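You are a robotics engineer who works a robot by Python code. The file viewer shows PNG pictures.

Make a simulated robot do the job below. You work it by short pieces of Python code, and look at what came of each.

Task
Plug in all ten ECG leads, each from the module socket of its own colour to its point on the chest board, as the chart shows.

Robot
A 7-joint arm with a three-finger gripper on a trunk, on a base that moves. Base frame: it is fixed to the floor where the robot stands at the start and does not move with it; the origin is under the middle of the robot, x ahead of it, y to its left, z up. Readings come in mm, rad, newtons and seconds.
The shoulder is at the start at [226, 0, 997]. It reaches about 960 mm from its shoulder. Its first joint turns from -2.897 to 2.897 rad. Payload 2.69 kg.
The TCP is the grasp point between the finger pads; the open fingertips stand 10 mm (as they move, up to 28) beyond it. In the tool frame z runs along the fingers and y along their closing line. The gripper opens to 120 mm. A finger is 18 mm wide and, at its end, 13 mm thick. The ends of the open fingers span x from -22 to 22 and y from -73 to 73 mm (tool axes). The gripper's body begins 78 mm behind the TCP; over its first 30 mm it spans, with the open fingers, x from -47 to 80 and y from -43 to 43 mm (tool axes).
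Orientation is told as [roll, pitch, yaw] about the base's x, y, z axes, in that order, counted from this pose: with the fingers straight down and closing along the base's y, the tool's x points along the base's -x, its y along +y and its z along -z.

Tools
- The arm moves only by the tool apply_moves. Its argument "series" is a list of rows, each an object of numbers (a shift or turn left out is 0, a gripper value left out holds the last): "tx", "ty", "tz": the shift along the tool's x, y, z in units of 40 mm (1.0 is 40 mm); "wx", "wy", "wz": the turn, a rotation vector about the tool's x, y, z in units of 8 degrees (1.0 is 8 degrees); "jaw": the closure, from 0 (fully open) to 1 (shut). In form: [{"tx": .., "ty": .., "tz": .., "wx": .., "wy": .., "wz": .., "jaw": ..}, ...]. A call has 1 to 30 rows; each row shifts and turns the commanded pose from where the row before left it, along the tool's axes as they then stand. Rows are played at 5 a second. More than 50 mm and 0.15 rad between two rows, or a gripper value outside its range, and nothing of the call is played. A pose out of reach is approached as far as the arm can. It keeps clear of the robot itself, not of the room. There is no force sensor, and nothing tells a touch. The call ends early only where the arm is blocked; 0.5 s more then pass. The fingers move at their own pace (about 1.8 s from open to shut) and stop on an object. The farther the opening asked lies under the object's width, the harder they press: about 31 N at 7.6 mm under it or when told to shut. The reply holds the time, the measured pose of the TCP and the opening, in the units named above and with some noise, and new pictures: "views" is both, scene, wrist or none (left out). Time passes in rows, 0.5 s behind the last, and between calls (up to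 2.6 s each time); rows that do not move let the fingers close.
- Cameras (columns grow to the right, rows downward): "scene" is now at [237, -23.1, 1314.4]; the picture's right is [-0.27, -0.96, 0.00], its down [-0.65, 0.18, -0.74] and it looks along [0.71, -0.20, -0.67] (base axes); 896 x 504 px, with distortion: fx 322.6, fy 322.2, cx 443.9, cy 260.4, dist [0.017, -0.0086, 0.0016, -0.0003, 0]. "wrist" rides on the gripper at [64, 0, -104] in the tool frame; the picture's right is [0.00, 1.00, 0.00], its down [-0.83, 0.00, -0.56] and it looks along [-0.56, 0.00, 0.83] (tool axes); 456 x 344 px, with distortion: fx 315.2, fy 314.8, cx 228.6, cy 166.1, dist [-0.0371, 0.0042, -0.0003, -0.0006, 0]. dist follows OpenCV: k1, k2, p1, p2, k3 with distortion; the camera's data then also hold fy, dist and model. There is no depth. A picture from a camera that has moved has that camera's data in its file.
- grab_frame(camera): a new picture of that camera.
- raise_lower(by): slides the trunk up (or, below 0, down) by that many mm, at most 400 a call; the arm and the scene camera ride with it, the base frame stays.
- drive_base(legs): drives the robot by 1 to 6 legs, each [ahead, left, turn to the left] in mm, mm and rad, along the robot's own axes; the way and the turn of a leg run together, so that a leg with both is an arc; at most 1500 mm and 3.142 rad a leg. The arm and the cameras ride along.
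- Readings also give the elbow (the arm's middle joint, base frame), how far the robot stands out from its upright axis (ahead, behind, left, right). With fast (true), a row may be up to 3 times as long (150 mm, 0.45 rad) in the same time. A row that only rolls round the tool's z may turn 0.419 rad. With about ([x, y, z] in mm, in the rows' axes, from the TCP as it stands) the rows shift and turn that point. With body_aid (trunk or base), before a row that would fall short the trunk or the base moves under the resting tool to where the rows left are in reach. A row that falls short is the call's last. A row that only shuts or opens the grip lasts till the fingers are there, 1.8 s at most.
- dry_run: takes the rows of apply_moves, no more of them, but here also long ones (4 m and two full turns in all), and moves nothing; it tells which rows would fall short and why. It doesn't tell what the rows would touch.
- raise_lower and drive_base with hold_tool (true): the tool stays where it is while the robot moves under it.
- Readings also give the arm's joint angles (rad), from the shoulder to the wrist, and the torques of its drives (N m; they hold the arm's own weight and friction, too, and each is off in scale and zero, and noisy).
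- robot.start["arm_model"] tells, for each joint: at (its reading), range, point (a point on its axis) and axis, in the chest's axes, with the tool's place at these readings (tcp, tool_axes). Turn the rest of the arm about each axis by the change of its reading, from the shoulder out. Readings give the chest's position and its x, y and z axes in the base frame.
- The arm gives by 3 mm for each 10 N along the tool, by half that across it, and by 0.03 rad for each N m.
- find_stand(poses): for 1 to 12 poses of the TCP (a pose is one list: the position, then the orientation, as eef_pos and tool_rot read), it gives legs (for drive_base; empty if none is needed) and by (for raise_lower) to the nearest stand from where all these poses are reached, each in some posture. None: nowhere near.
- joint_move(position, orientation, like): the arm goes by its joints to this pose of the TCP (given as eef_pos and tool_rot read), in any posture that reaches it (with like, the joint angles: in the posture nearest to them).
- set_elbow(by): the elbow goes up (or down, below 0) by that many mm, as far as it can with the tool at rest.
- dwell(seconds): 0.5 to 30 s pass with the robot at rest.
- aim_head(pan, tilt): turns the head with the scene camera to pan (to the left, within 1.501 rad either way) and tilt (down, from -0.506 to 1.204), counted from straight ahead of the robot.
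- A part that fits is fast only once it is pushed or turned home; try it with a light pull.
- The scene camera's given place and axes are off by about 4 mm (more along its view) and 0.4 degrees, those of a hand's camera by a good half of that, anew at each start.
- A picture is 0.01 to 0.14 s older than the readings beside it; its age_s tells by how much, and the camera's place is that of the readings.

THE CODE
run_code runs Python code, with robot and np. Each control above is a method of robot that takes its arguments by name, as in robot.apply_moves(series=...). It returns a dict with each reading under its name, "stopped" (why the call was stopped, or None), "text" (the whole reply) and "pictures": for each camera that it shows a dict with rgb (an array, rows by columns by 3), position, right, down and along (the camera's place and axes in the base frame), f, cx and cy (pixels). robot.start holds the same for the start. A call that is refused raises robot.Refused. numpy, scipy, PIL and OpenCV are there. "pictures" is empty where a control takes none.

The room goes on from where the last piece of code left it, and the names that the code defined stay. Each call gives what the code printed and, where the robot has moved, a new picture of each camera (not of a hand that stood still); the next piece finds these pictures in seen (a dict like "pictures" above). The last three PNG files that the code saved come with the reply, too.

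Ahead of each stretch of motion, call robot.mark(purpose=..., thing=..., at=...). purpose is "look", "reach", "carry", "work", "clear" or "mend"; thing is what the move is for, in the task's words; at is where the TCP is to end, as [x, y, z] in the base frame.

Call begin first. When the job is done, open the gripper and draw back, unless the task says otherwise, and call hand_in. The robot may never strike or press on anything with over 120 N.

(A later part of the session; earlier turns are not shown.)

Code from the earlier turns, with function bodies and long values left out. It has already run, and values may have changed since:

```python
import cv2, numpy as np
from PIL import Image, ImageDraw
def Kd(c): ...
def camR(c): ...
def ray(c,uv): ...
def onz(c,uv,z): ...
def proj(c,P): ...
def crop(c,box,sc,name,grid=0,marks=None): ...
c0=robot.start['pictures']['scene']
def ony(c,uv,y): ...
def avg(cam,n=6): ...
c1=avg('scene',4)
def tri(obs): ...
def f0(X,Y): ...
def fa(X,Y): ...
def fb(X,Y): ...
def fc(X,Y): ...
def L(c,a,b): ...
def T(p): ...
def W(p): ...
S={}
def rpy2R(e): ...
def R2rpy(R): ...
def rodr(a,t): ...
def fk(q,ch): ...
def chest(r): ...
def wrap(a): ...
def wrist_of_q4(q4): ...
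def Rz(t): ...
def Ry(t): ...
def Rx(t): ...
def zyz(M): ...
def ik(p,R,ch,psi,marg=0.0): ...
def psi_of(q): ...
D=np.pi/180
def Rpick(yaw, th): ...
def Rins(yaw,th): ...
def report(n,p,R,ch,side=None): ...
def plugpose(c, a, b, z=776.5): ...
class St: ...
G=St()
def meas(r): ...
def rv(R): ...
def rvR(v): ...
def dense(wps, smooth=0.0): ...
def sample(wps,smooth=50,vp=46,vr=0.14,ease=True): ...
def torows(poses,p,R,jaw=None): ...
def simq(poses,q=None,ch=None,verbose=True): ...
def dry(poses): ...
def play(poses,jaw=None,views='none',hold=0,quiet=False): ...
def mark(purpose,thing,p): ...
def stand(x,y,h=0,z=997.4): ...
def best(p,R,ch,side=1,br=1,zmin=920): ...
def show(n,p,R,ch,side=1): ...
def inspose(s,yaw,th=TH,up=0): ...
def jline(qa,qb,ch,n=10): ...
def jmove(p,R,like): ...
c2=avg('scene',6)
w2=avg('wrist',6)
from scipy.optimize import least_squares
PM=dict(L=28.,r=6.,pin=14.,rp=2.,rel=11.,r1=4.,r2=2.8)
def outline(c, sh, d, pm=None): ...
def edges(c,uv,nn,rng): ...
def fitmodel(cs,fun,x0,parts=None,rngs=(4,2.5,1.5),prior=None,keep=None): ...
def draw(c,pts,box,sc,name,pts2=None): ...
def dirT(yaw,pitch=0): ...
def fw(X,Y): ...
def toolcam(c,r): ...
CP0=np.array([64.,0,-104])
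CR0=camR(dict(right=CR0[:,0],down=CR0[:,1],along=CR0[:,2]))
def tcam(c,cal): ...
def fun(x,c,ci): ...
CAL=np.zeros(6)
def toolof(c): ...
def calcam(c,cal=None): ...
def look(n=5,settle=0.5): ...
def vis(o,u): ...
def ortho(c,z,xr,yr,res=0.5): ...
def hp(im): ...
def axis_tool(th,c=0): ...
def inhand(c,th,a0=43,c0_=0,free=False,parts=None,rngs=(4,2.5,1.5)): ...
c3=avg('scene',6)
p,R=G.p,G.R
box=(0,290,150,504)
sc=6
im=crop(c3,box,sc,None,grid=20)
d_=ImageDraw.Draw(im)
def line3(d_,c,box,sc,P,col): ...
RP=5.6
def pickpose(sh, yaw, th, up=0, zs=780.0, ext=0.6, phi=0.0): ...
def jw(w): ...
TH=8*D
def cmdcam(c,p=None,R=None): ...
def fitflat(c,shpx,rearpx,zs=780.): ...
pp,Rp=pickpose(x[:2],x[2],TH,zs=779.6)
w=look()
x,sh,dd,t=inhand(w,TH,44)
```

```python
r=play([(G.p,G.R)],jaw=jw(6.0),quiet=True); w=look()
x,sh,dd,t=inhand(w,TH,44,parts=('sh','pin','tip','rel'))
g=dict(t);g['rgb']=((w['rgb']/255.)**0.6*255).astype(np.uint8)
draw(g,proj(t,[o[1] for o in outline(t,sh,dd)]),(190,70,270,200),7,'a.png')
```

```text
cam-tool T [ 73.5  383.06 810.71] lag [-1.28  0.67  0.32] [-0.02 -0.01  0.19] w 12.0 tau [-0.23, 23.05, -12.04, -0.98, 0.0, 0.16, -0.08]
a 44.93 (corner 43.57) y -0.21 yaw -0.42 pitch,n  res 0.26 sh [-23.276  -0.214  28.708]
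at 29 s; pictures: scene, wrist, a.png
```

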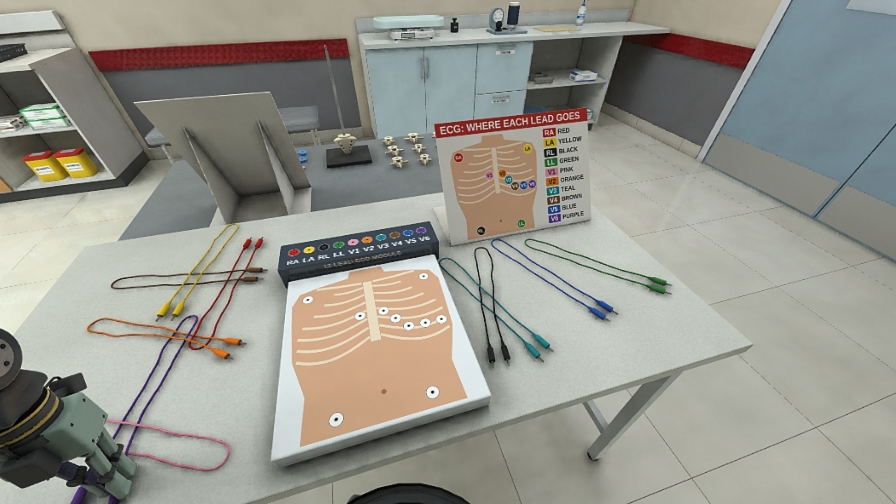

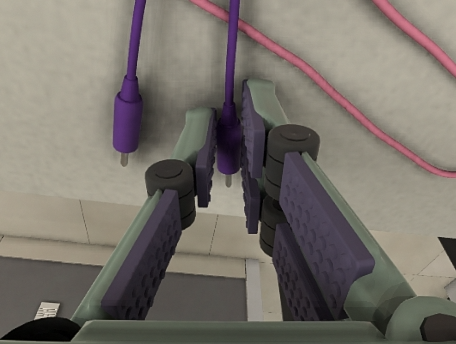

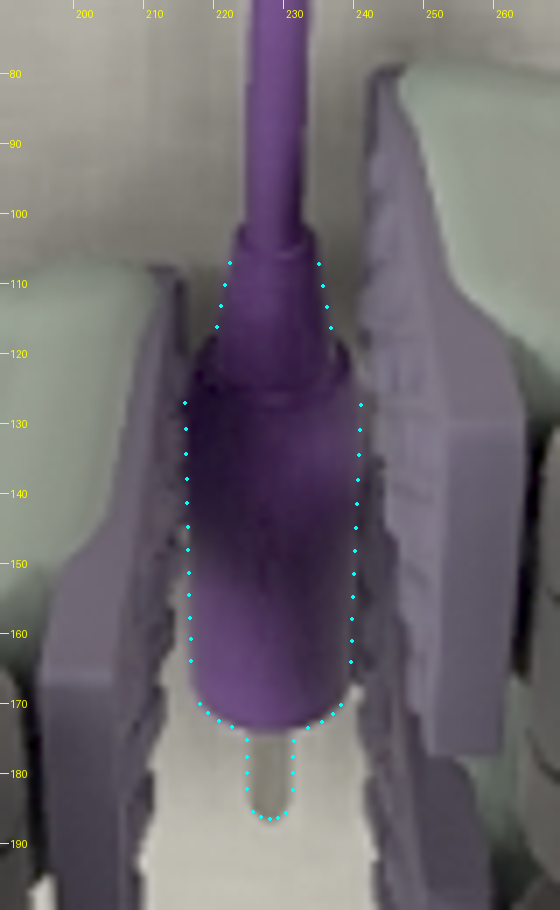

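```python
c4=avg('scene',6)
p,R=G.p,G.R
box=(0,330,160,504);sc=7
g=dict(c4);g['rgb']=((c4['rgb']/255.)**0.65*255).astype(np.uint8)
im=crop(g,box,sc,None,grid=20); d_=ImageDraw.Draw(im)
for z in (-80,-100,-120,-140):
    line3(d_,c4,box,sc,[p+R@[-47,y,z] for y in (-25,25)],(255,0,0))
for y in (-25,0,25):
    line3(d_,c4,box,sc,[p+R@[-47,y,z] for z in (-80,-140)],(255,0,0))
line3(d_,c4,box,sc,[p+R@[x,19,z] for x,z in [(-22,27),(22,27),(22,-14),(-22,-14),(-22,27)]],(255,255,0))
line3(d_,c4,box,sc,[p+R@[x,43,z] for x,z in [(-30,-78),(30,-78),(30,-125),(-30,-125),(-30,-78)]],(0,255,255))
im.save('a.png')
```

```text
at 29 s; pictures: a.png
```

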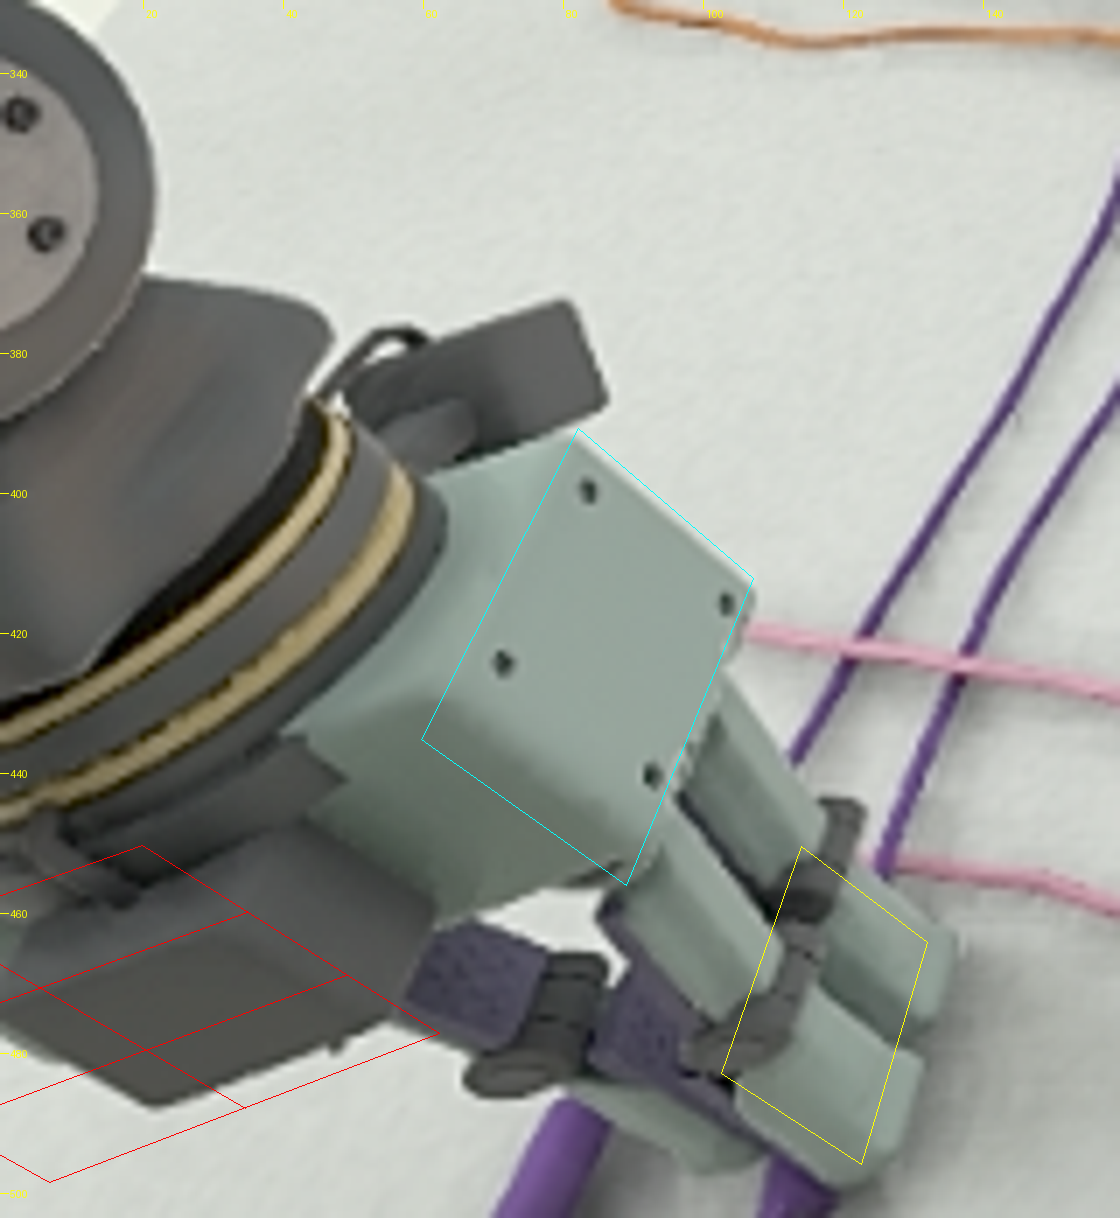

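```python
SCAL=np.zeros(6)
def scam(c,cal=None):
    cal=SCAL if cal is None else cal; R0=camR(c); R=R0@rvR(cal[3:6]); t=dict(c)
    t.update(position=np.array(c['position'])+R0@cal[:3],right=R[:,0],down=R[:,1],along=R[:,2]); return t
pairs_plug=[(f0(462,375),fb(1228,301)),(f0(441,492),fb(1120,658)),(f0(133,563),fb(250,1000)),(f0(292,428),fb(769,502)),(f0(436,326),fb(1190,168))]
pairs_b=[(f0(595,429),fa(240,499)),(f0(712,466),fa(501,580)),(f0(682,621),fa(382,1097))]
pairs_m=[(f0(591,335),fa(246,249)),(f0(720,327),fa(536,199))]
known=[(c0,f0(207,690),W([54.5+13.3,428.2-1.5,786])),(c0,f0(246,690),W([51+13.3,400-1.3,786]))]
def sres(x):
    a,b=scam(c0,x[:6]),scam(c1,x[:6]);o=[]
    for prs,z in ((pairs_plug,786),(pairs_b,x[6]),(pairs_m,x[7])):
        for u,v in prs: o+=list((proj(a,onz(b,v,z))-u)/.4)
    for c,u,P in known: o+=list((proj(scam(c,x[:6]),P)-u)/.6)
    return np.r_[o,x[:3]/4,x[3:6]/(.4*D)]
s=least_squares(sres,np.r_[np.zeros(6),815,840]);print(s.x[:3],s.x[3:6]/D,s.x[6:],s.fun.round(1))
SCAL=s.x[:6];ZB,ZM=s.x[6:]
cc=scam(c2)
def centroid(c,uv,r=2.5,dark=True):
    im=c['rgb'].astype(float).mean(-1);u,v=uv
    for _ in range(3):
        ys,xs=np.mgrid[int(v)-5:int(v)+7,int(u)-5:int(u)+7];m=np.hypot(xs-u,ys-v)<=r;p=im[ys,xs];w=np.clip(np.percentile(p[m],75)-p,0,None)*m;u,v=(w*xs).sum()/w.sum(),(w*ys).sum()/w.sum()
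    return np.array([u,v])
px=dict(RA=fa(240,499),V1=fa(501,580),V2=fa(618,553),V3=fa(678,591),V4=fa(744,629),V5=fa(827,614),LA=fa(818,382),RL=fa(382,1097),V6=(441.5,319),LL=(432.7,392))
SPX={}
for n,p in px.items(): SPX[n]=centroid(c2,p); S[n]=onz(cc,SPX[n],ZB);print(n,T(S[n]).round(1))
for n,p in zip('RA LA RL LL V1 V2 V3 V4 V5 V6'.split(),[(170,262),(246,249),(321,236),(394,224),(466,211),(536,199),(606,187),(674,175),(740,163),(806,152)]):
    SPX['m'+n]=np.array(fa(*p))+SPX['V2']-fa(618,553); S['m'+n]=onz(cc,SPX['m'+n],ZM); print('m'+n,T(S['m'+n]).round(1))
HS=dict(sh=sh.copy(),d=dd.copy())
def inspose(s,yaw,el,up=0):
    # pin tip 'up' above the socket's mouth
    R=Rins(yaw,el); tip=HS['sh']+PM['pin']*HS['d']; return s+[0,0,up]-R@tip,R
ch=chest(G.r); pl=G.p+[0,0,110]
qa=simq(sample([(G.p,G.R),(pl,G.R)]))
for y in (0,-25,-45):
    p_,R_=inspose(S['mV6'],y*D,8*D,70); show(str(y),p_,R_,ch)
p_,R_=inspose(S['mV6'],-25*D,8*D,70);b=best(p_,R_,ch,br=-1);jline(qa,b[2],ch)
```

```text
[ 0.14  -3.068 -4.635] [ 0.214 -0.23   0.104] [813.694 839.472] [ 1.2  0.8  1.5  0.5  0.6 -0.9 -3.  -0.   1.3  0.3 -0.4 -0.1 -0.1  0.3  0.  -0.4 -0.1 -0.3 -0.6 -0.4 -0.1  0.1 -0.  -0.   0.  -0.8 -1.2  0.5 -0.6
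  0.3]
RA [326.8 127.5 813.7]
V1 [254.7  28.1 813.7]
V2 [254.6 -17.8 813.7]
V3 [229.9 -37.9 813.7]
V4 [204.8 -59.  813.7]
V5 [202.8 -90.9 813.7]
LA [ 326.9 -116.8  813.7]
RL [ 66.3  79.7 813.7]
V6 [ 203.  -123.   813.7]
LL [ 66.4 -70.2 813.7]
mRA [459.3 153.8 839.5]
mLA [459.2 120.9 839.5]
mRL [459.2  87.8 839.5]
mLL [458.7  54.9 839.5]
mV1 [459.2  21.8 839.5]
mV2 [459.1 -10.9 839.5]
mV3 [459.  -44.2 839.5]
mV4 [459.2 -77.2 839.5]
mV5 [ 459.7 -109.9  839.5]
mV6 [ 459.4 -143.   839.5]
ok 4 q [-1.874  1.941  1.461  1.773  1.174  1.737 -0.09 ] psi 103 min margin 0.22 min elbow z 1089
0           psi 125 [-0.61  2.08  1.93  2.13  2.84  1.31 -2.1 ] m 0.02 ez 1160 | psi 100 [-0.7   1.71  1.69  2.13 -0.17 -1.4   1.42] m 0.44 ez 1041 |
-25         -- | psi 100 [-0.98  1.71  1.69  2.13 -0.07 -0.7   1.47] m 0.44 ez 1041 |
-45         psi 90 [-1.07  1.55  1.6   1.95  2.29  0.16 -0.7 ] m 0.57 ez 990 | psi 95 [-1.06  1.63  1.64  1.95 -0.49 -0.11  2.02] m 0.54 ez 1014 |
0.0 [ 71. 382. 893.] [-0.14 -0.02 -0.99] [ 0.98  0.16 -0.14] wrist [ 107.  388. 1153.]
0.1 [160. 311. 875.] [ 0.07 -0.17 -0.98] [ 0.99 -0.1   0.09] wrist [ 141.  355. 1134.]
0.2 [235. 228. 875.] [ 0.24 -0.34 -0.91] [ 0.9  -0.26  0.34] wrist [ 171.  318. 1115.]
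0.3 [294. 145. 891.] [ 0.37 -0.51 -0.78] [ 0.76 -0.32  0.57] wrist [ 196.  278. 1096.]
0.4 [341.  67. 917.] [ 0.47 -0.64 -0.61] [ 0.58 -0.3   0.76] wrist [ 217.  235. 1078.]
0.5 [376.   2. 947.] [ 0.55 -0.72 -0.43] [ 0.42 -0.21  0.88] wrist [ 232.  191. 1061.]
0.6 [405. -49. 973.] [ 0.62 -0.74 -0.27] [ 0.28 -0.11  0.95] wrist [ 241.  145. 1044.]
0.7 [428. -86. 989.] [ 0.69 -0.7  -0.14] [ 0.17 -0.03  0.98] wrist [ 246.   99. 1027.]
0.8 [ 447. -113.  991.] [ 0.77 -0.63 -0.08] [0.11 0.01 0.99] wrist [ 244.   54. 1012.]
0.9 [ 459. -132.  976.] [ 0.84 -0.53 -0.08] [0.09 0.   1.  ] wrist [237.   9. 997.]
1.0 [ 462. -144.  946.] [ 0.9  -0.42 -0.14] [ 0.13 -0.06  0.99] wrist [225. -34. 983.]
at 29 s; pictures: none, as the robot has not moved
```

```python
mark('carry','purple lead (V6) to module socket V6',inspose(S['mV6'],-25*D,8*D,-13)[0])
r=play(sample([(G.p,G.R),(pl,G.R)],vp=30))
wl=calcam(avg('wrist',3)); x,sh,dd,t=inhand(wl,TH,45,parts=('sh','pin','tip','rel'))
if r['grip_width']>10:
    p_,R_=inspose(S['mV6'],-25*D,8*D,55);b=best(p_,R_,ch,br=-1)
    r=jmove(p_,R_,b[2]); w=look()
    x,sh,dd,t=inhand(w,TH,45,parts=('sh','pin','tip','rel'))
    draw(w,proj(w,[S['mV6'],S['mV5'],S['mV4']]),(128,110,328,320),4,'a.png')
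```

```text
t 30.4 T [ 75.4 382.7 920.4] err [0.63 0.28 0.01] [-0.1  -0.11  0.02] w 12.0 q [-1.878, 1.946, 1.464, 1.775, 1.168, 1.731, -0.084] tau [0.41, 21.61, -11.13, -2.32, -0.06, 0.25, 0.0] elbow [-247.  328. 1133.]
a 44.91 (corner 43.57) y -0.22 yaw -0.57 pitch,n  res 0.16 sh [-23.248  -0.225  28.704]
Traceback (most recent call last):
  File "code34", line 7, in <module>
    r=jmove(p_,R_,b[2]); w=look()
  File "code14", line 3, in jmove
    r=robot.joint_move(position=[float(x) for x in p],orientation=[float(x) for x in R2rpy(R)],like=[float(x) for x in like])
Refused: it found no way there; nothing moved
at 31 s; pictures: scene, wrist
```

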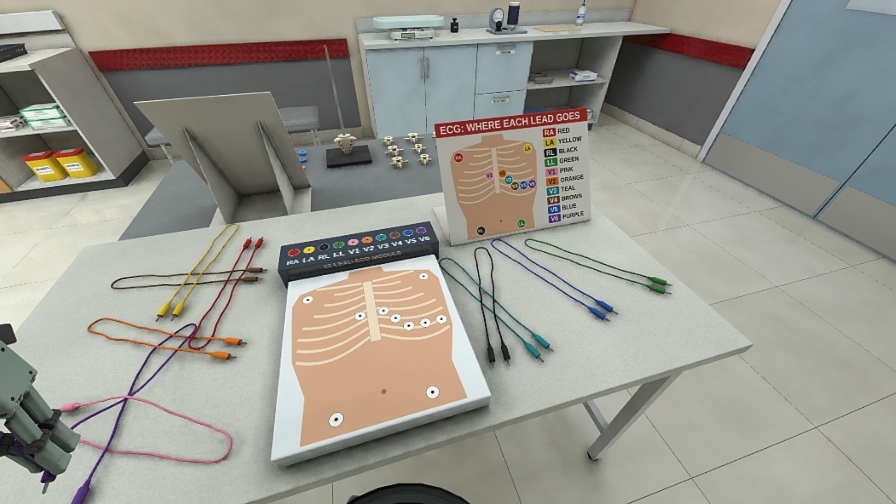

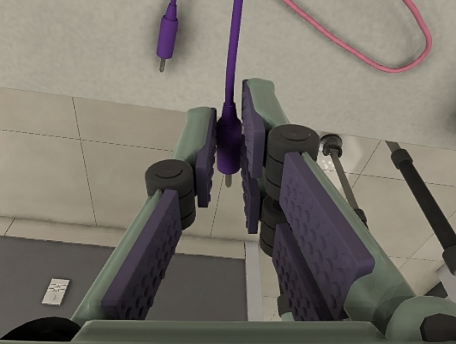

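```python
c5=avg('scene',8)
crop(c2,(165,255,265,360),11,'a.png',grid=10)
crop(c5,(20,300,260,504),5,'b.png',grid=20)
crop(c2,(435,230,565,375),8,'c.png',grid=20)
```

```text
at 31 s; pictures: a.png, b.png, c.png
```

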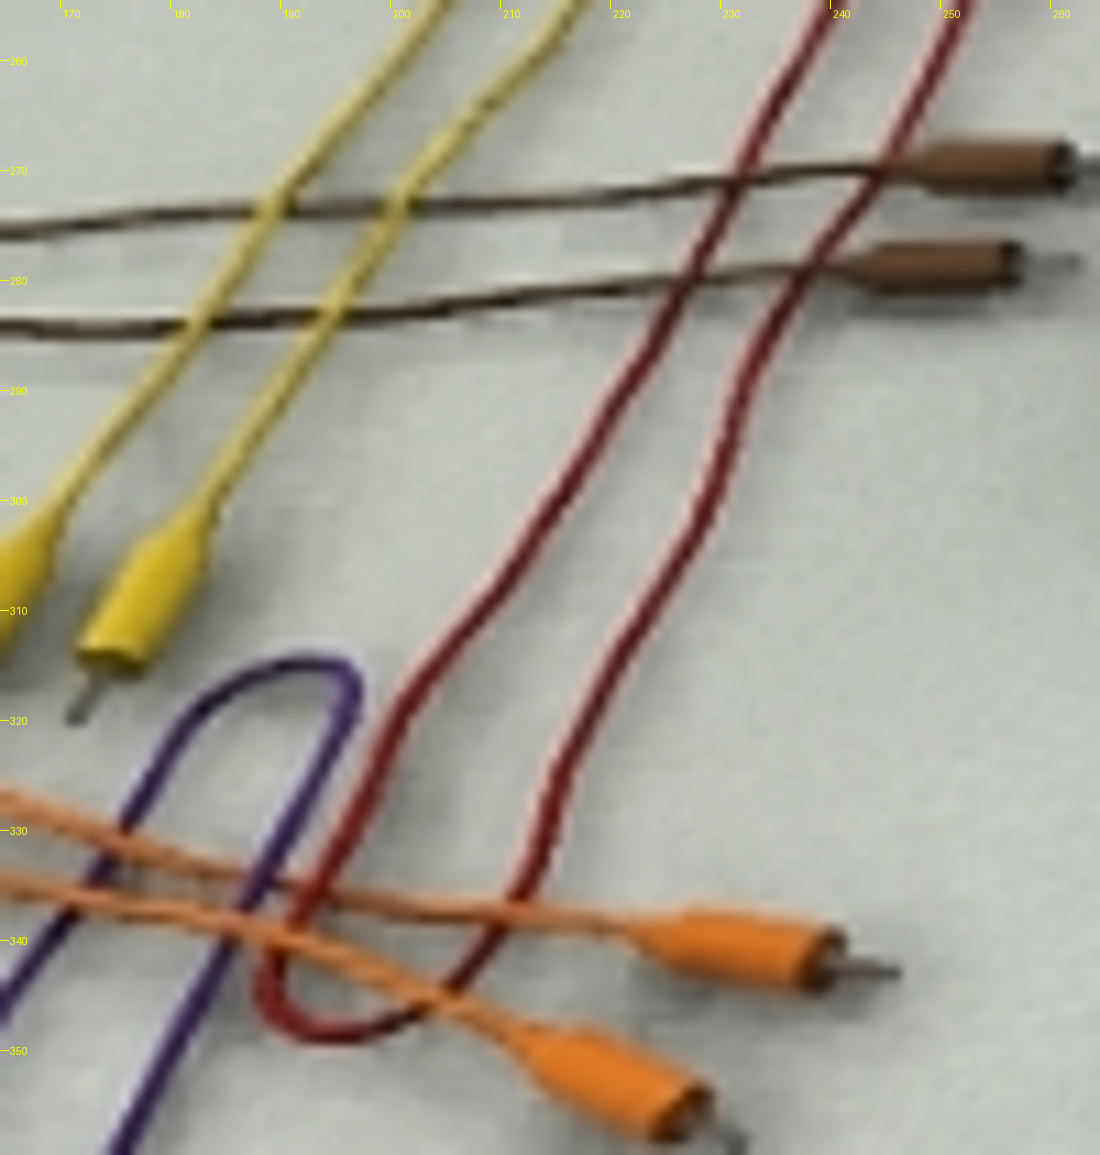

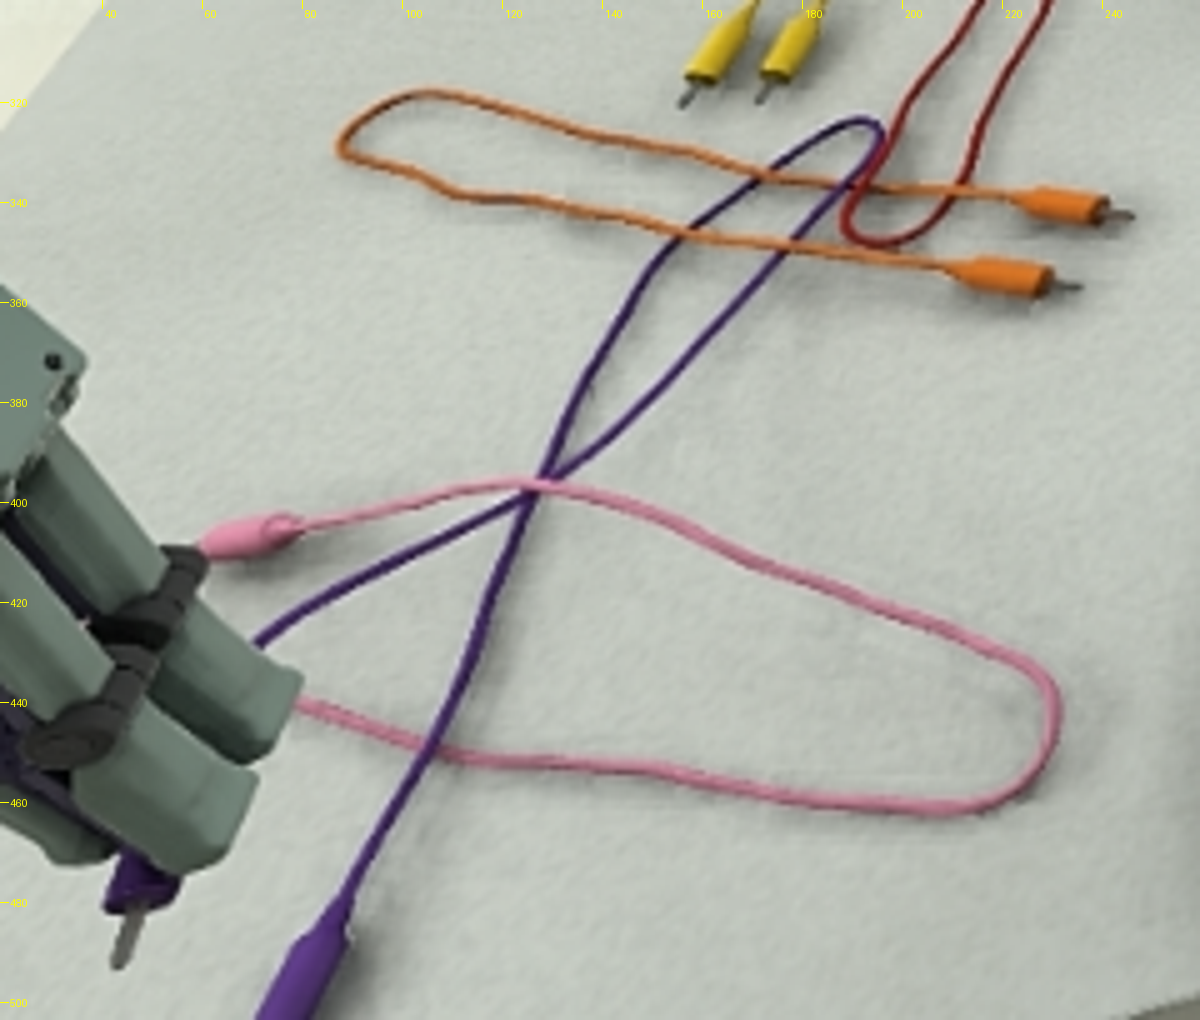

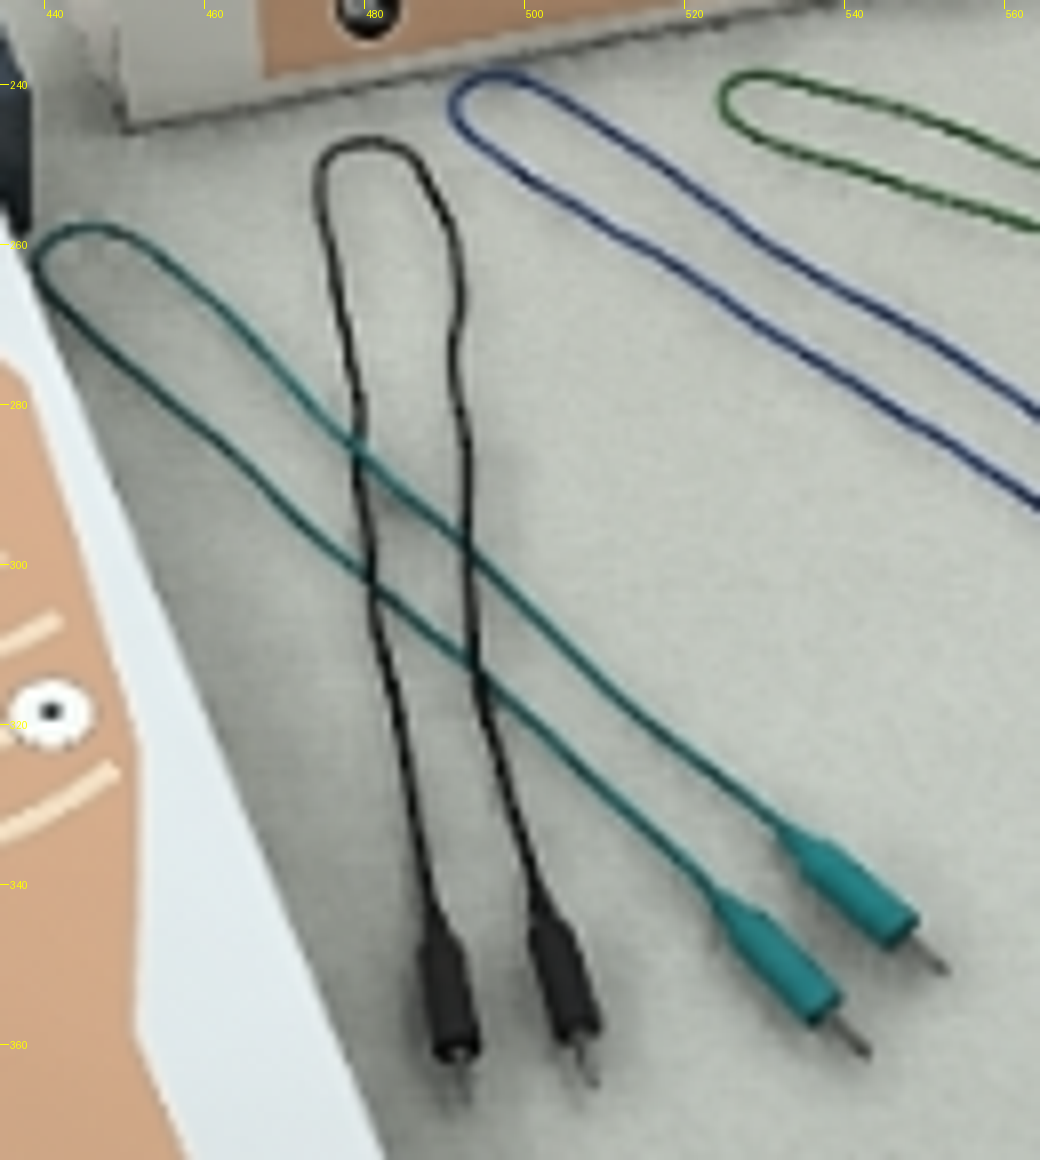

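```python
def jpath(qa,qb,ch,pa,Ra,pb,Rb,n=24,lift=0):
    out=[];fa_=fk(qa,ch);fb_=fk(qb,ch)
    for t in np.linspace(0,1,n+1):
        p,R,_,_=fk(qa+(qb-qa)*t,ch)
        p=p+(1-t)*(pa-fa_[0])+t*(pb-fb_[0])+[0,0,lift*np.sin(np.pi*t)]
        R=rvR((1-t)*rv(Ra@fa_[1].T)+t*rv(Rb@fb_[1].T))@R; out.append((p,R))
    return out
ch=chest(G.r);qa=np.array(G.r['joint angles'])
for y in (0,-25,-40):
    p_,R_=inspose(S['mV6'],y*D,8*D,55);b=best(p_,R_,ch,br=-1)
    ps_=sample(jpath(qa,b[2],ch,G.p,G.R,p_,R_),smooth=0)
    print(y,len(ps_),dry(ps_));simq(ps_)
```

```text
0 21 would fall short: row 18, 19, 20, 21 (row 18: joint 5 at its end (1 is at the shoulder); short by 20.0 mm and 0.105 rad; another posture of the arm reaches the last pose; with body_aid the robot looks for a place from which the rows are in reach)
fail at 17 of 21 [-0.734  0.862  1.005  2.052  2.856  0.822 -0.717]
-25 18 every row is in reach
ok 18 q [-0.872  0.863  1.191  2.127  2.755  0.9   -0.531] psi 45 min margin 0.11 min elbow z 772
-40 17 every row is in reach
ok 17 q [-0.978  0.984  1.231  2.006  2.207  0.654 -0.159] psi 52 min margin 0.25 min elbow z 807
at 31 s; pictures: scene, wrist
```

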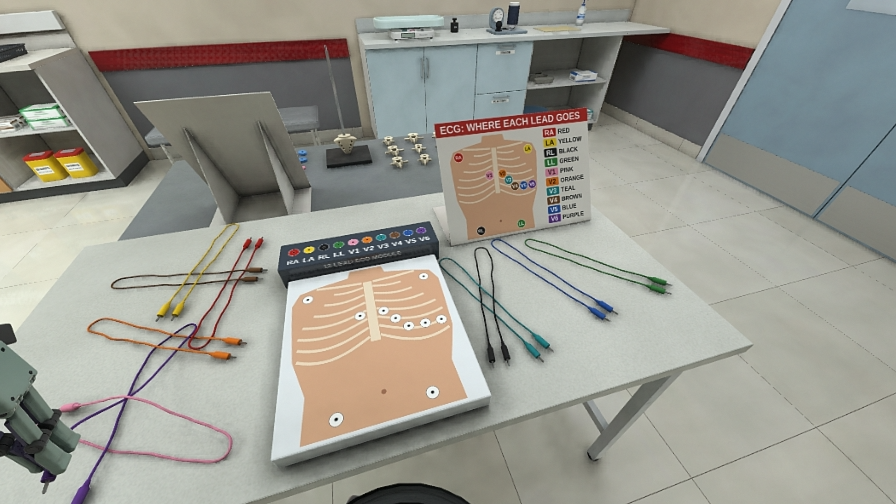

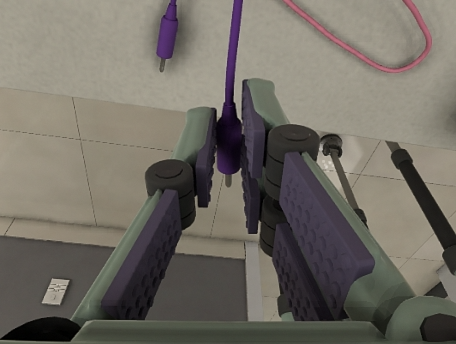

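```python
done=False
for y,up,psi in [(-25,90,110),(-25,130,110),(-10,130,110),(-25,180,115)]:
    p_,R_=inspose(S['mV6'],y*D,8*D,up); so=[s for s in ik(p_,R_,ch,psi*D) if s[0][5]<0]
    try:
        r=jmove(p_,R_,so[0][0]); print('went',y,up); done=True; break
    except robot.Refused as e: print(y,up,so[0][0],e)
if done:
    w=look(); x,sh,dd,t=inhand(w,TH,45,parts=('sh','pin','tip','rel'))
```

```text
-25 90 [-0.965  1.883  1.731  2.13  -0.042 -0.68   1.272] it found no way there; nothing moved
-25 130 [-0.989  1.93   1.643  2.122 -0.184 -0.648  1.35 ] it found no way there; nothing moved
-10 130 [-0.842  1.932  1.635  2.153 -0.301 -1.076  1.364] it found no way there; nothing moved
-25 180 [-1.017  2.061  1.58   2.093 -0.313 -0.585  1.339] it found no way there; nothing moved
at 31 s; pictures: scene, wrist
```

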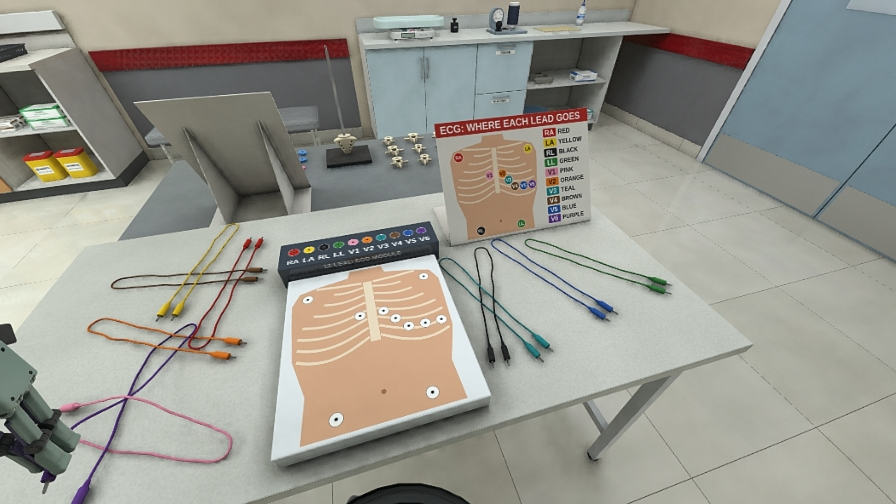

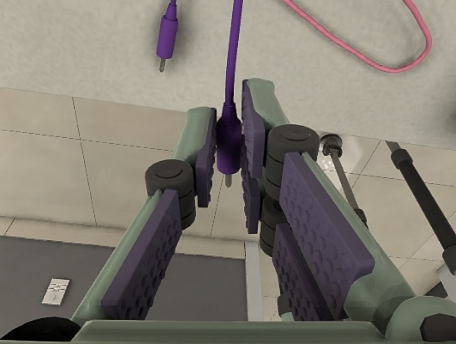

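```python
p_,R_=inspose(S['mV6'],-25*D,8*D,55);b=best(p_,R_,ch,br=-1)
for t in (0.75,0.5,0.3):
    qm=qa+(b[2]-qa)*t; pm_,Rm_,_,_=fk(qm,ch)
    try:
        r=jmove(pm_,Rm_,qm); print('went',t); break
    except robot.Refused as e: print(t,qm,e)
```

```text
0.75 [-1.198  1.753  1.654  2.039  0.277 -0.096  1.064] it found no way there; nothing moved
0.5 [-1.424  1.817  1.591  1.951  0.574  0.513  0.681] it found no way there; nothing moved
t 32.6 T [283.5 162.6 907.6] err [-0.27  0.4   0.8 ] [0.3  0.02 0.03] w 12.0 q [-1.606, 1.855, 1.529, 1.883, 0.833, 1.012, 0.361] stopped None
went 0.3
at 33 s; pictures: scene, wrist
```

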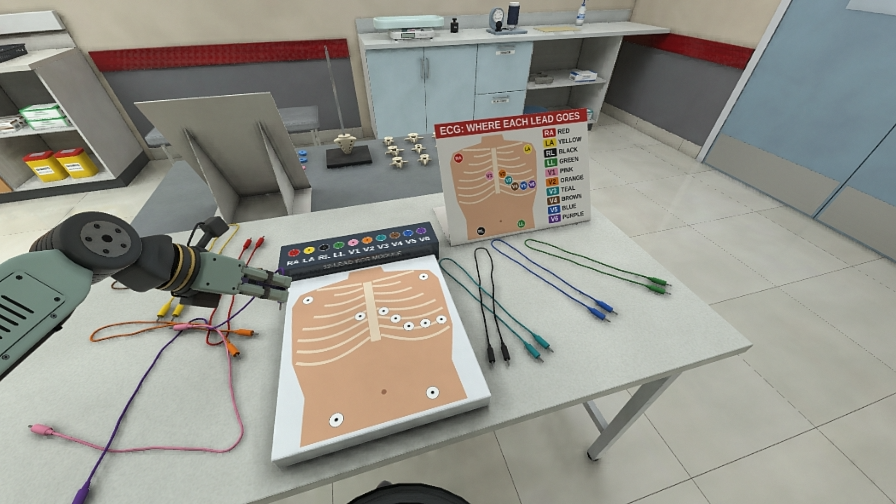

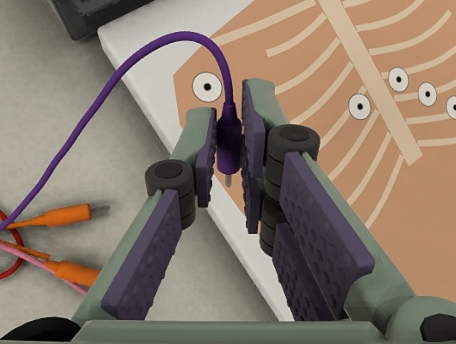

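```python
VIEWS=[]
w=look(); VIEWS.append((w,G.p,G.R)); c6=avg('scene',6)
crop(c6,(130,200,330,380),6,'a.png',grid=20)
crop(w,(170,40,456,150),5,'b.png',grid=20)
print({n:proj(w,S[n]).round(1) for n in ('RA','V1','V2','V3','V4')})
```

```text
cam-tool T [282.99 164.   906.21] lag [-0.79  1.82 -0.59] [-0.02  0.13  0.17] w 12.0 tau [-0.16, 20.96, -12.96, -2.03, -0.86, -0.52, -0.13]
{'RA': array([202.6,  83.1]), 'V1': array([356.1, 103. ]), 'V2': array([394.9,  76.1]), 'V3': array([423.8,  90.6]), 'V4': array([451.7, 104. ])}
at 35 s; pictures: scene, wrist, a.png, b.png
```

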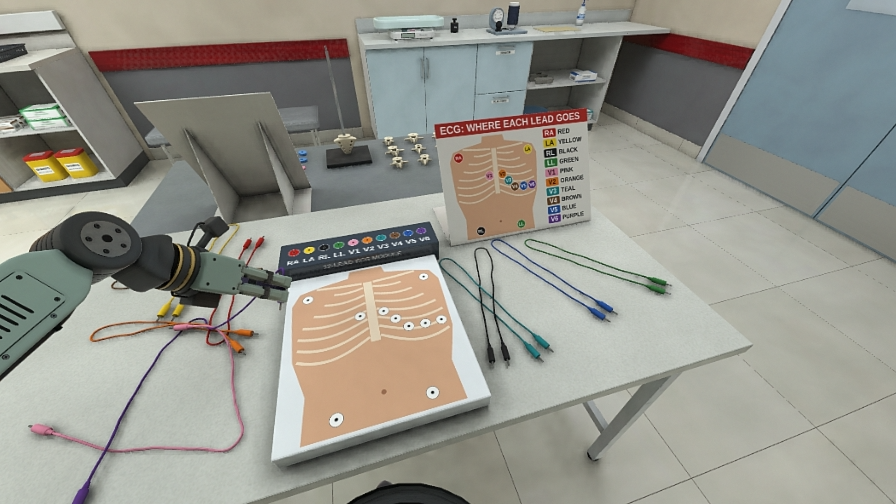

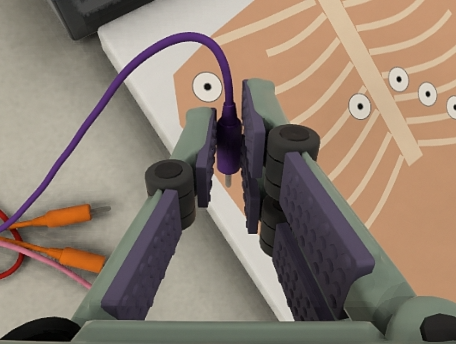

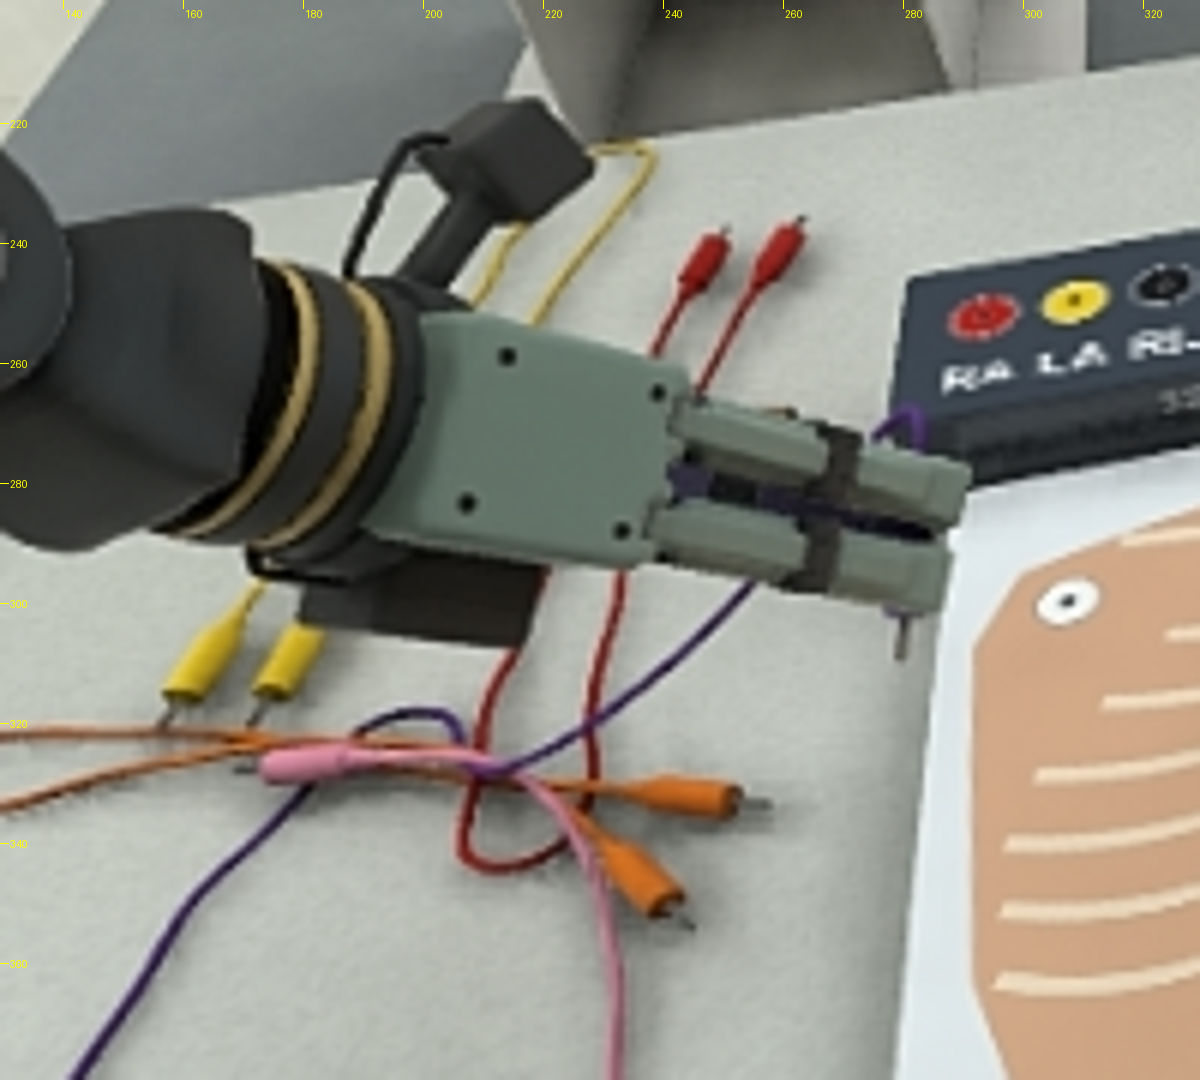

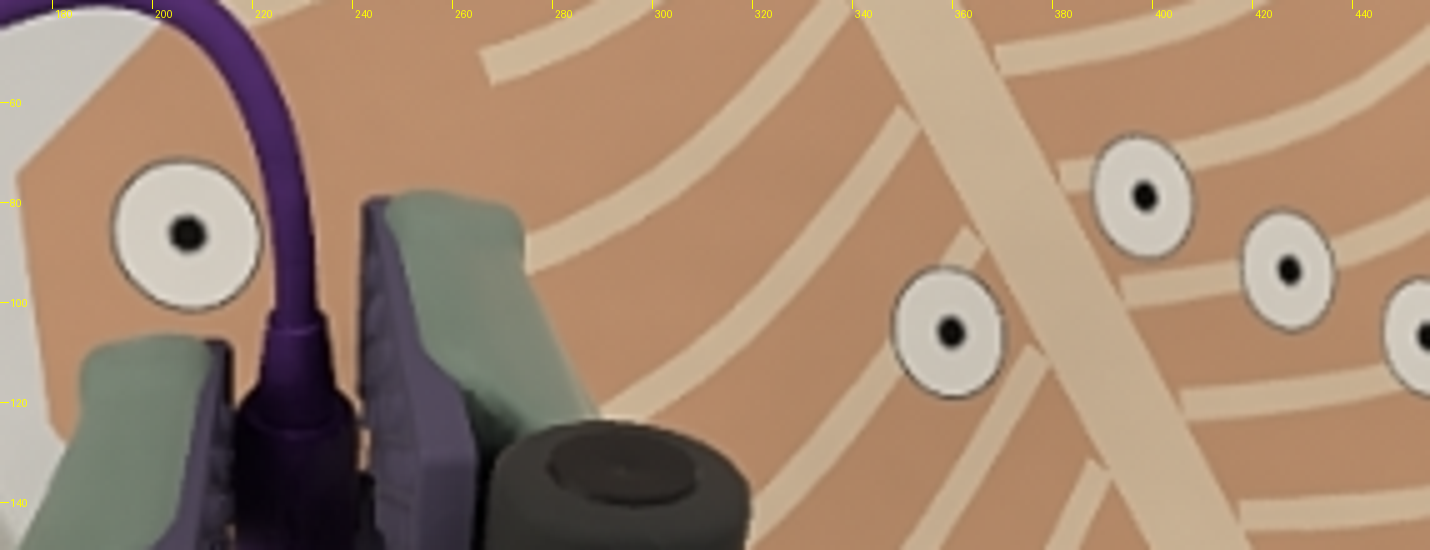

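```python
ch=chest(G.r);qa=np.array(G.r['joint angles'])
p_,R_=inspose(S['mV6'],-25*D,8*D,55);b=best(p_,R_,ch,br=-1)
for t in (1,0.8,0.65,0.5,0.35):
    qm=qa+(b[2]-qa)*t; pm_,Rm_,_,_=fk(qm,ch)
    if t==1: pm_,Rm_=p_,R_
    try:
        r=jmove(pm_,Rm_,qm); print('went',t); break
    except robot.Refused as e: print(t,qm,e)
```

```text
1 [-0.973  1.688  1.719  2.13  -0.017 -0.705  1.445] it found no way there; nothing moved
t 37.2 T [ 433.  -108.8  971.7] err [0.35 0.11 0.22] [ 0.07 -0.35  0.03] w 12.0 q [-1.096, 1.726, 1.684, 2.08, 0.168, -0.367, 1.213] stopped None
went 0.8
at 38 s; pictures: scene, wrist
```

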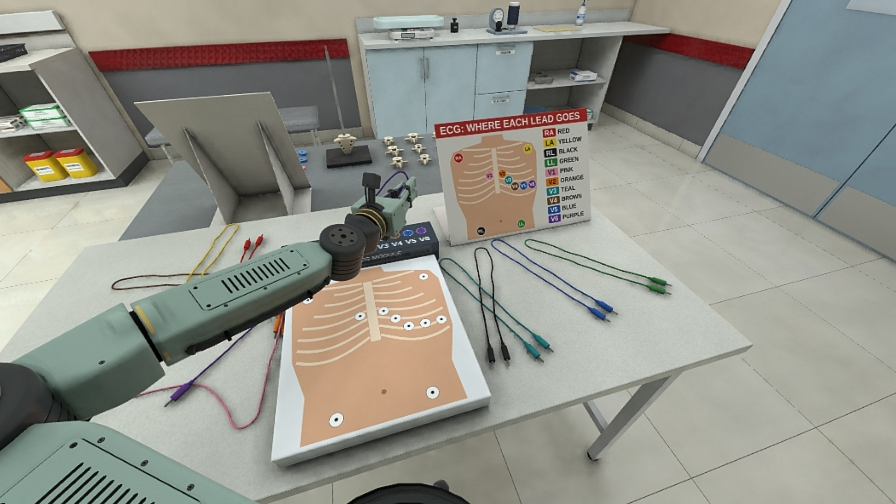

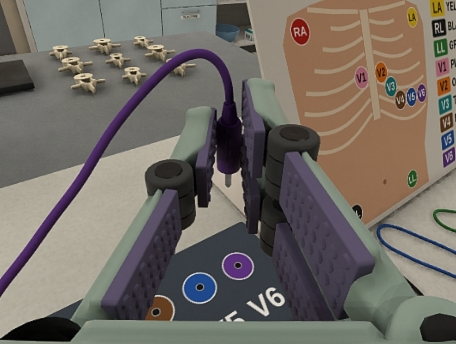

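```python
w=look(); VIEWS.append((w,G.p,G.R))
def circ(P,r,n=24):
    t=np.arange(n)*2*np.pi/n; m=np.c_[np.cos(t),np.sin(t),0*t]
    return [('c',P+r*a,P+(r+.5)*a) for a in m]
def holepx(c,uv,r=4):
    im=c['rgb'].astype(float).max(-1);u,v=uv
    for _ in range(4):
        ys,xs=np.mgrid[int(v)-7:int(v)+9,int(u)-7:int(u)+9];ys=ys.clip(0,im.shape[0]-1);xs=xs.clip(0,im.shape[1]-1);m=np.hypot(xs-u,ys-v)<=r;p=im[ys,xs]
        lo=p[m].min();hi=np.percentile(p[m],80);wt=np.clip((hi-p)/(hi-lo)-.35,0,.5)*m;u,v=(wt*xs).sum()/wt.sum(),(wt*ys).sum()/wt.sum()
    return np.array([u,v])
obs={}
for n,uv in dict(mV6=(237.5,266),mV5=(199.5,287),mV4=(156,312)).items():
    obs[n]=holepx(w,uv); print(n,obs[n],proj(w,S[n]),T(onz(w,obs[n],ZM)))
v0=VIEWS[0][0]
for n,uv in dict(RA=(206.5,85.7),V1=(359.6,105.8),V2=(398.3,78.3),V3=(427.2,93.4)).items():
    obs[n]=holepx(v0,uv,5.5); print(n,T(onz(v0,obs[n],ZB)),T(tri([(v0,obs[n]),(cc,SPX[n])])[0]))
x,sh,dd,t=inhand(w,TH,45,parts=('sh','pin','tip','rel'))
crop(w,(140,230,290,330),7,'a.png',grid=10)
```

```text
cam-tool T [ 434.28 -108.52  970.5 ] lag [ 1.67  0.41 -0.98] [-0.2   0.01  0.  ] w 12.0 tau [-0.13, 20.68, -13.77, -0.48, 0.91, -0.29, -0.11]
mV6 [237.562 264.789] [234.843 266.889] [ 459.744 -145.782  839.472]
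mV5 [199.423 286.685] [196.377 288.372] [ 459.652 -112.339  839.472]
mV4 [155.515 311.581] [153.323 313.517] [459.636 -78.957 839.472]
RA [323.365 125.956 813.694] [323.129 126.727 817.06 ]
V1 [250.985  26.46  813.694] [251.818  28.171 816.491]
V2 [251.005 -19.869 813.694] [251.81  -17.577 816.46 ]
V3 [225.841 -39.928 813.694] [227.031 -37.402 816.566]
a 44.68 (corner 43.57) y -0.33 yaw -0.94 pitch,n  res 0.20 sh [-23.022  -0.331  28.672]
at 43 s; pictures: scene, wrist, a.png
```

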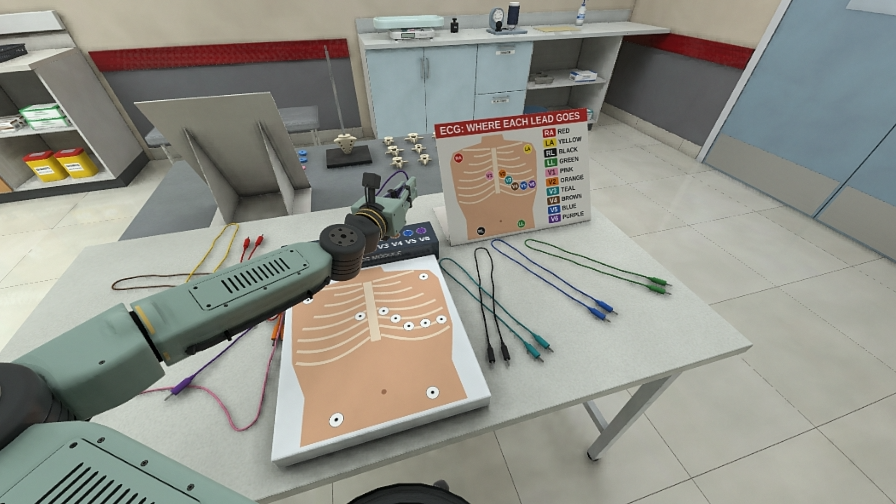

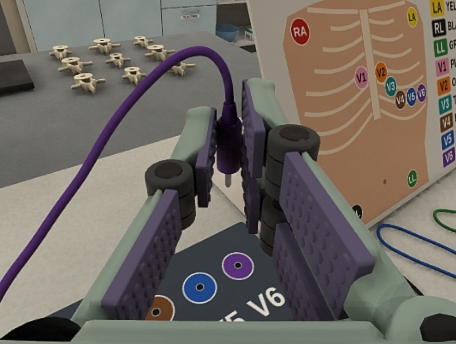

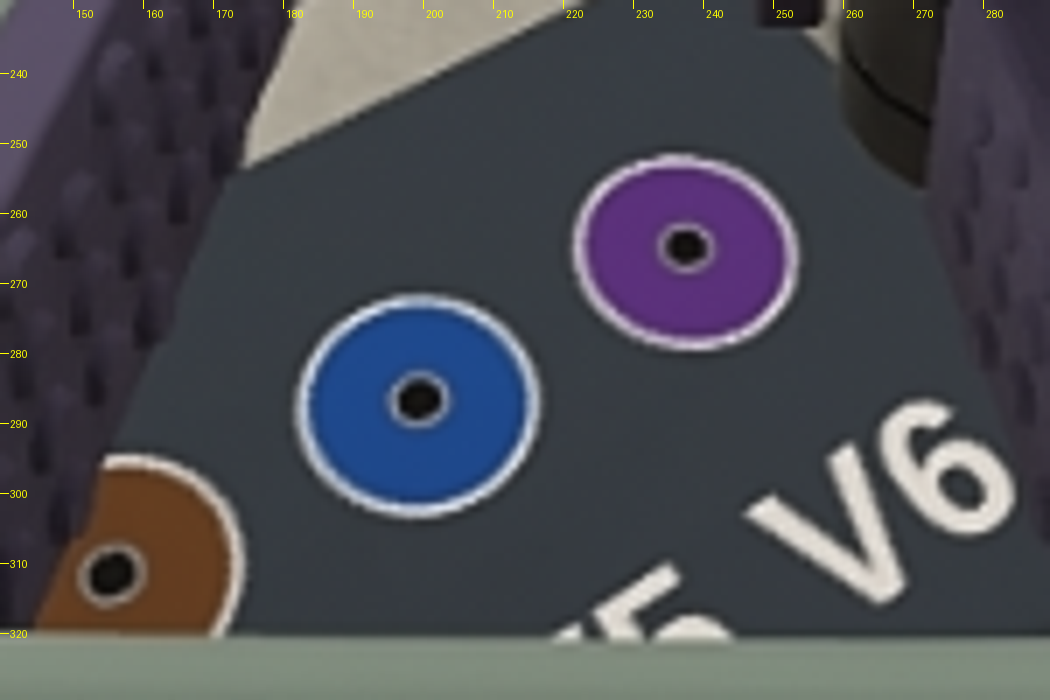

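```python
ZM=841.5;ZB=816.5
HS=dict(sh=sh.copy(),d=dd.copy())
S['mV6']=onz(w,obs['mV6'],ZM);print(T(S['mV6']))
p_,R_=inspose(S['mV6'],-25*D,8*D,16)
ps_=sample([(G.p,G.R),(p_+[0,0,25],R_),(p_,R_)],smooth=20,vp=25,vr=.1)
q=simq(ps_)
if q is not None and q[1]>1.45:
    r=play(ps_); w=look(); VIEWS.append((w,G.p,G.R))
    x,sh,dd,t=inhand(w,TH,45,parts=('sh','pin','tip','rel'))
    draw(w,proj(w,[S['mV6']]),(180,130,280,250),8,'a.png')
```

```text
[ 458.721 -144.811  841.5  ]
ok 5 q [-0.938  1.706  1.836  2.118  0.144 -0.73   1.281] psi 104 min margin 0.4 min elbow z 1037
t 43.9 T [ 436.7 -134.9  897.6] err [ 1.08 -0.28 -0.29] [0.19 0.05 0.15] w 12.0 q [-0.93, 1.719, 1.845, 2.112, 0.143, -0.733, 1.269] tau [-0.43, 21.87, -13.49, -0.2, 1.5, -0.29, -0.17] elbow [  55.  263. 1041.]
cam-tool T [ 436.77 -132.81  897.06] lag [ 1.11  1.86 -0.83] [-0.07  0.23  0.07] w 12.0 tau [-0.62, 21.36, -13.23, -0.09, 1.6, -0.29, -0.14]
a 44.64 (corner 43.57) y -0.34 yaw -0.97 pitch,n  res 0.23 sh [-22.987  -0.336  28.667]
at 45 s; pictures: scene, wrist, a.png
```

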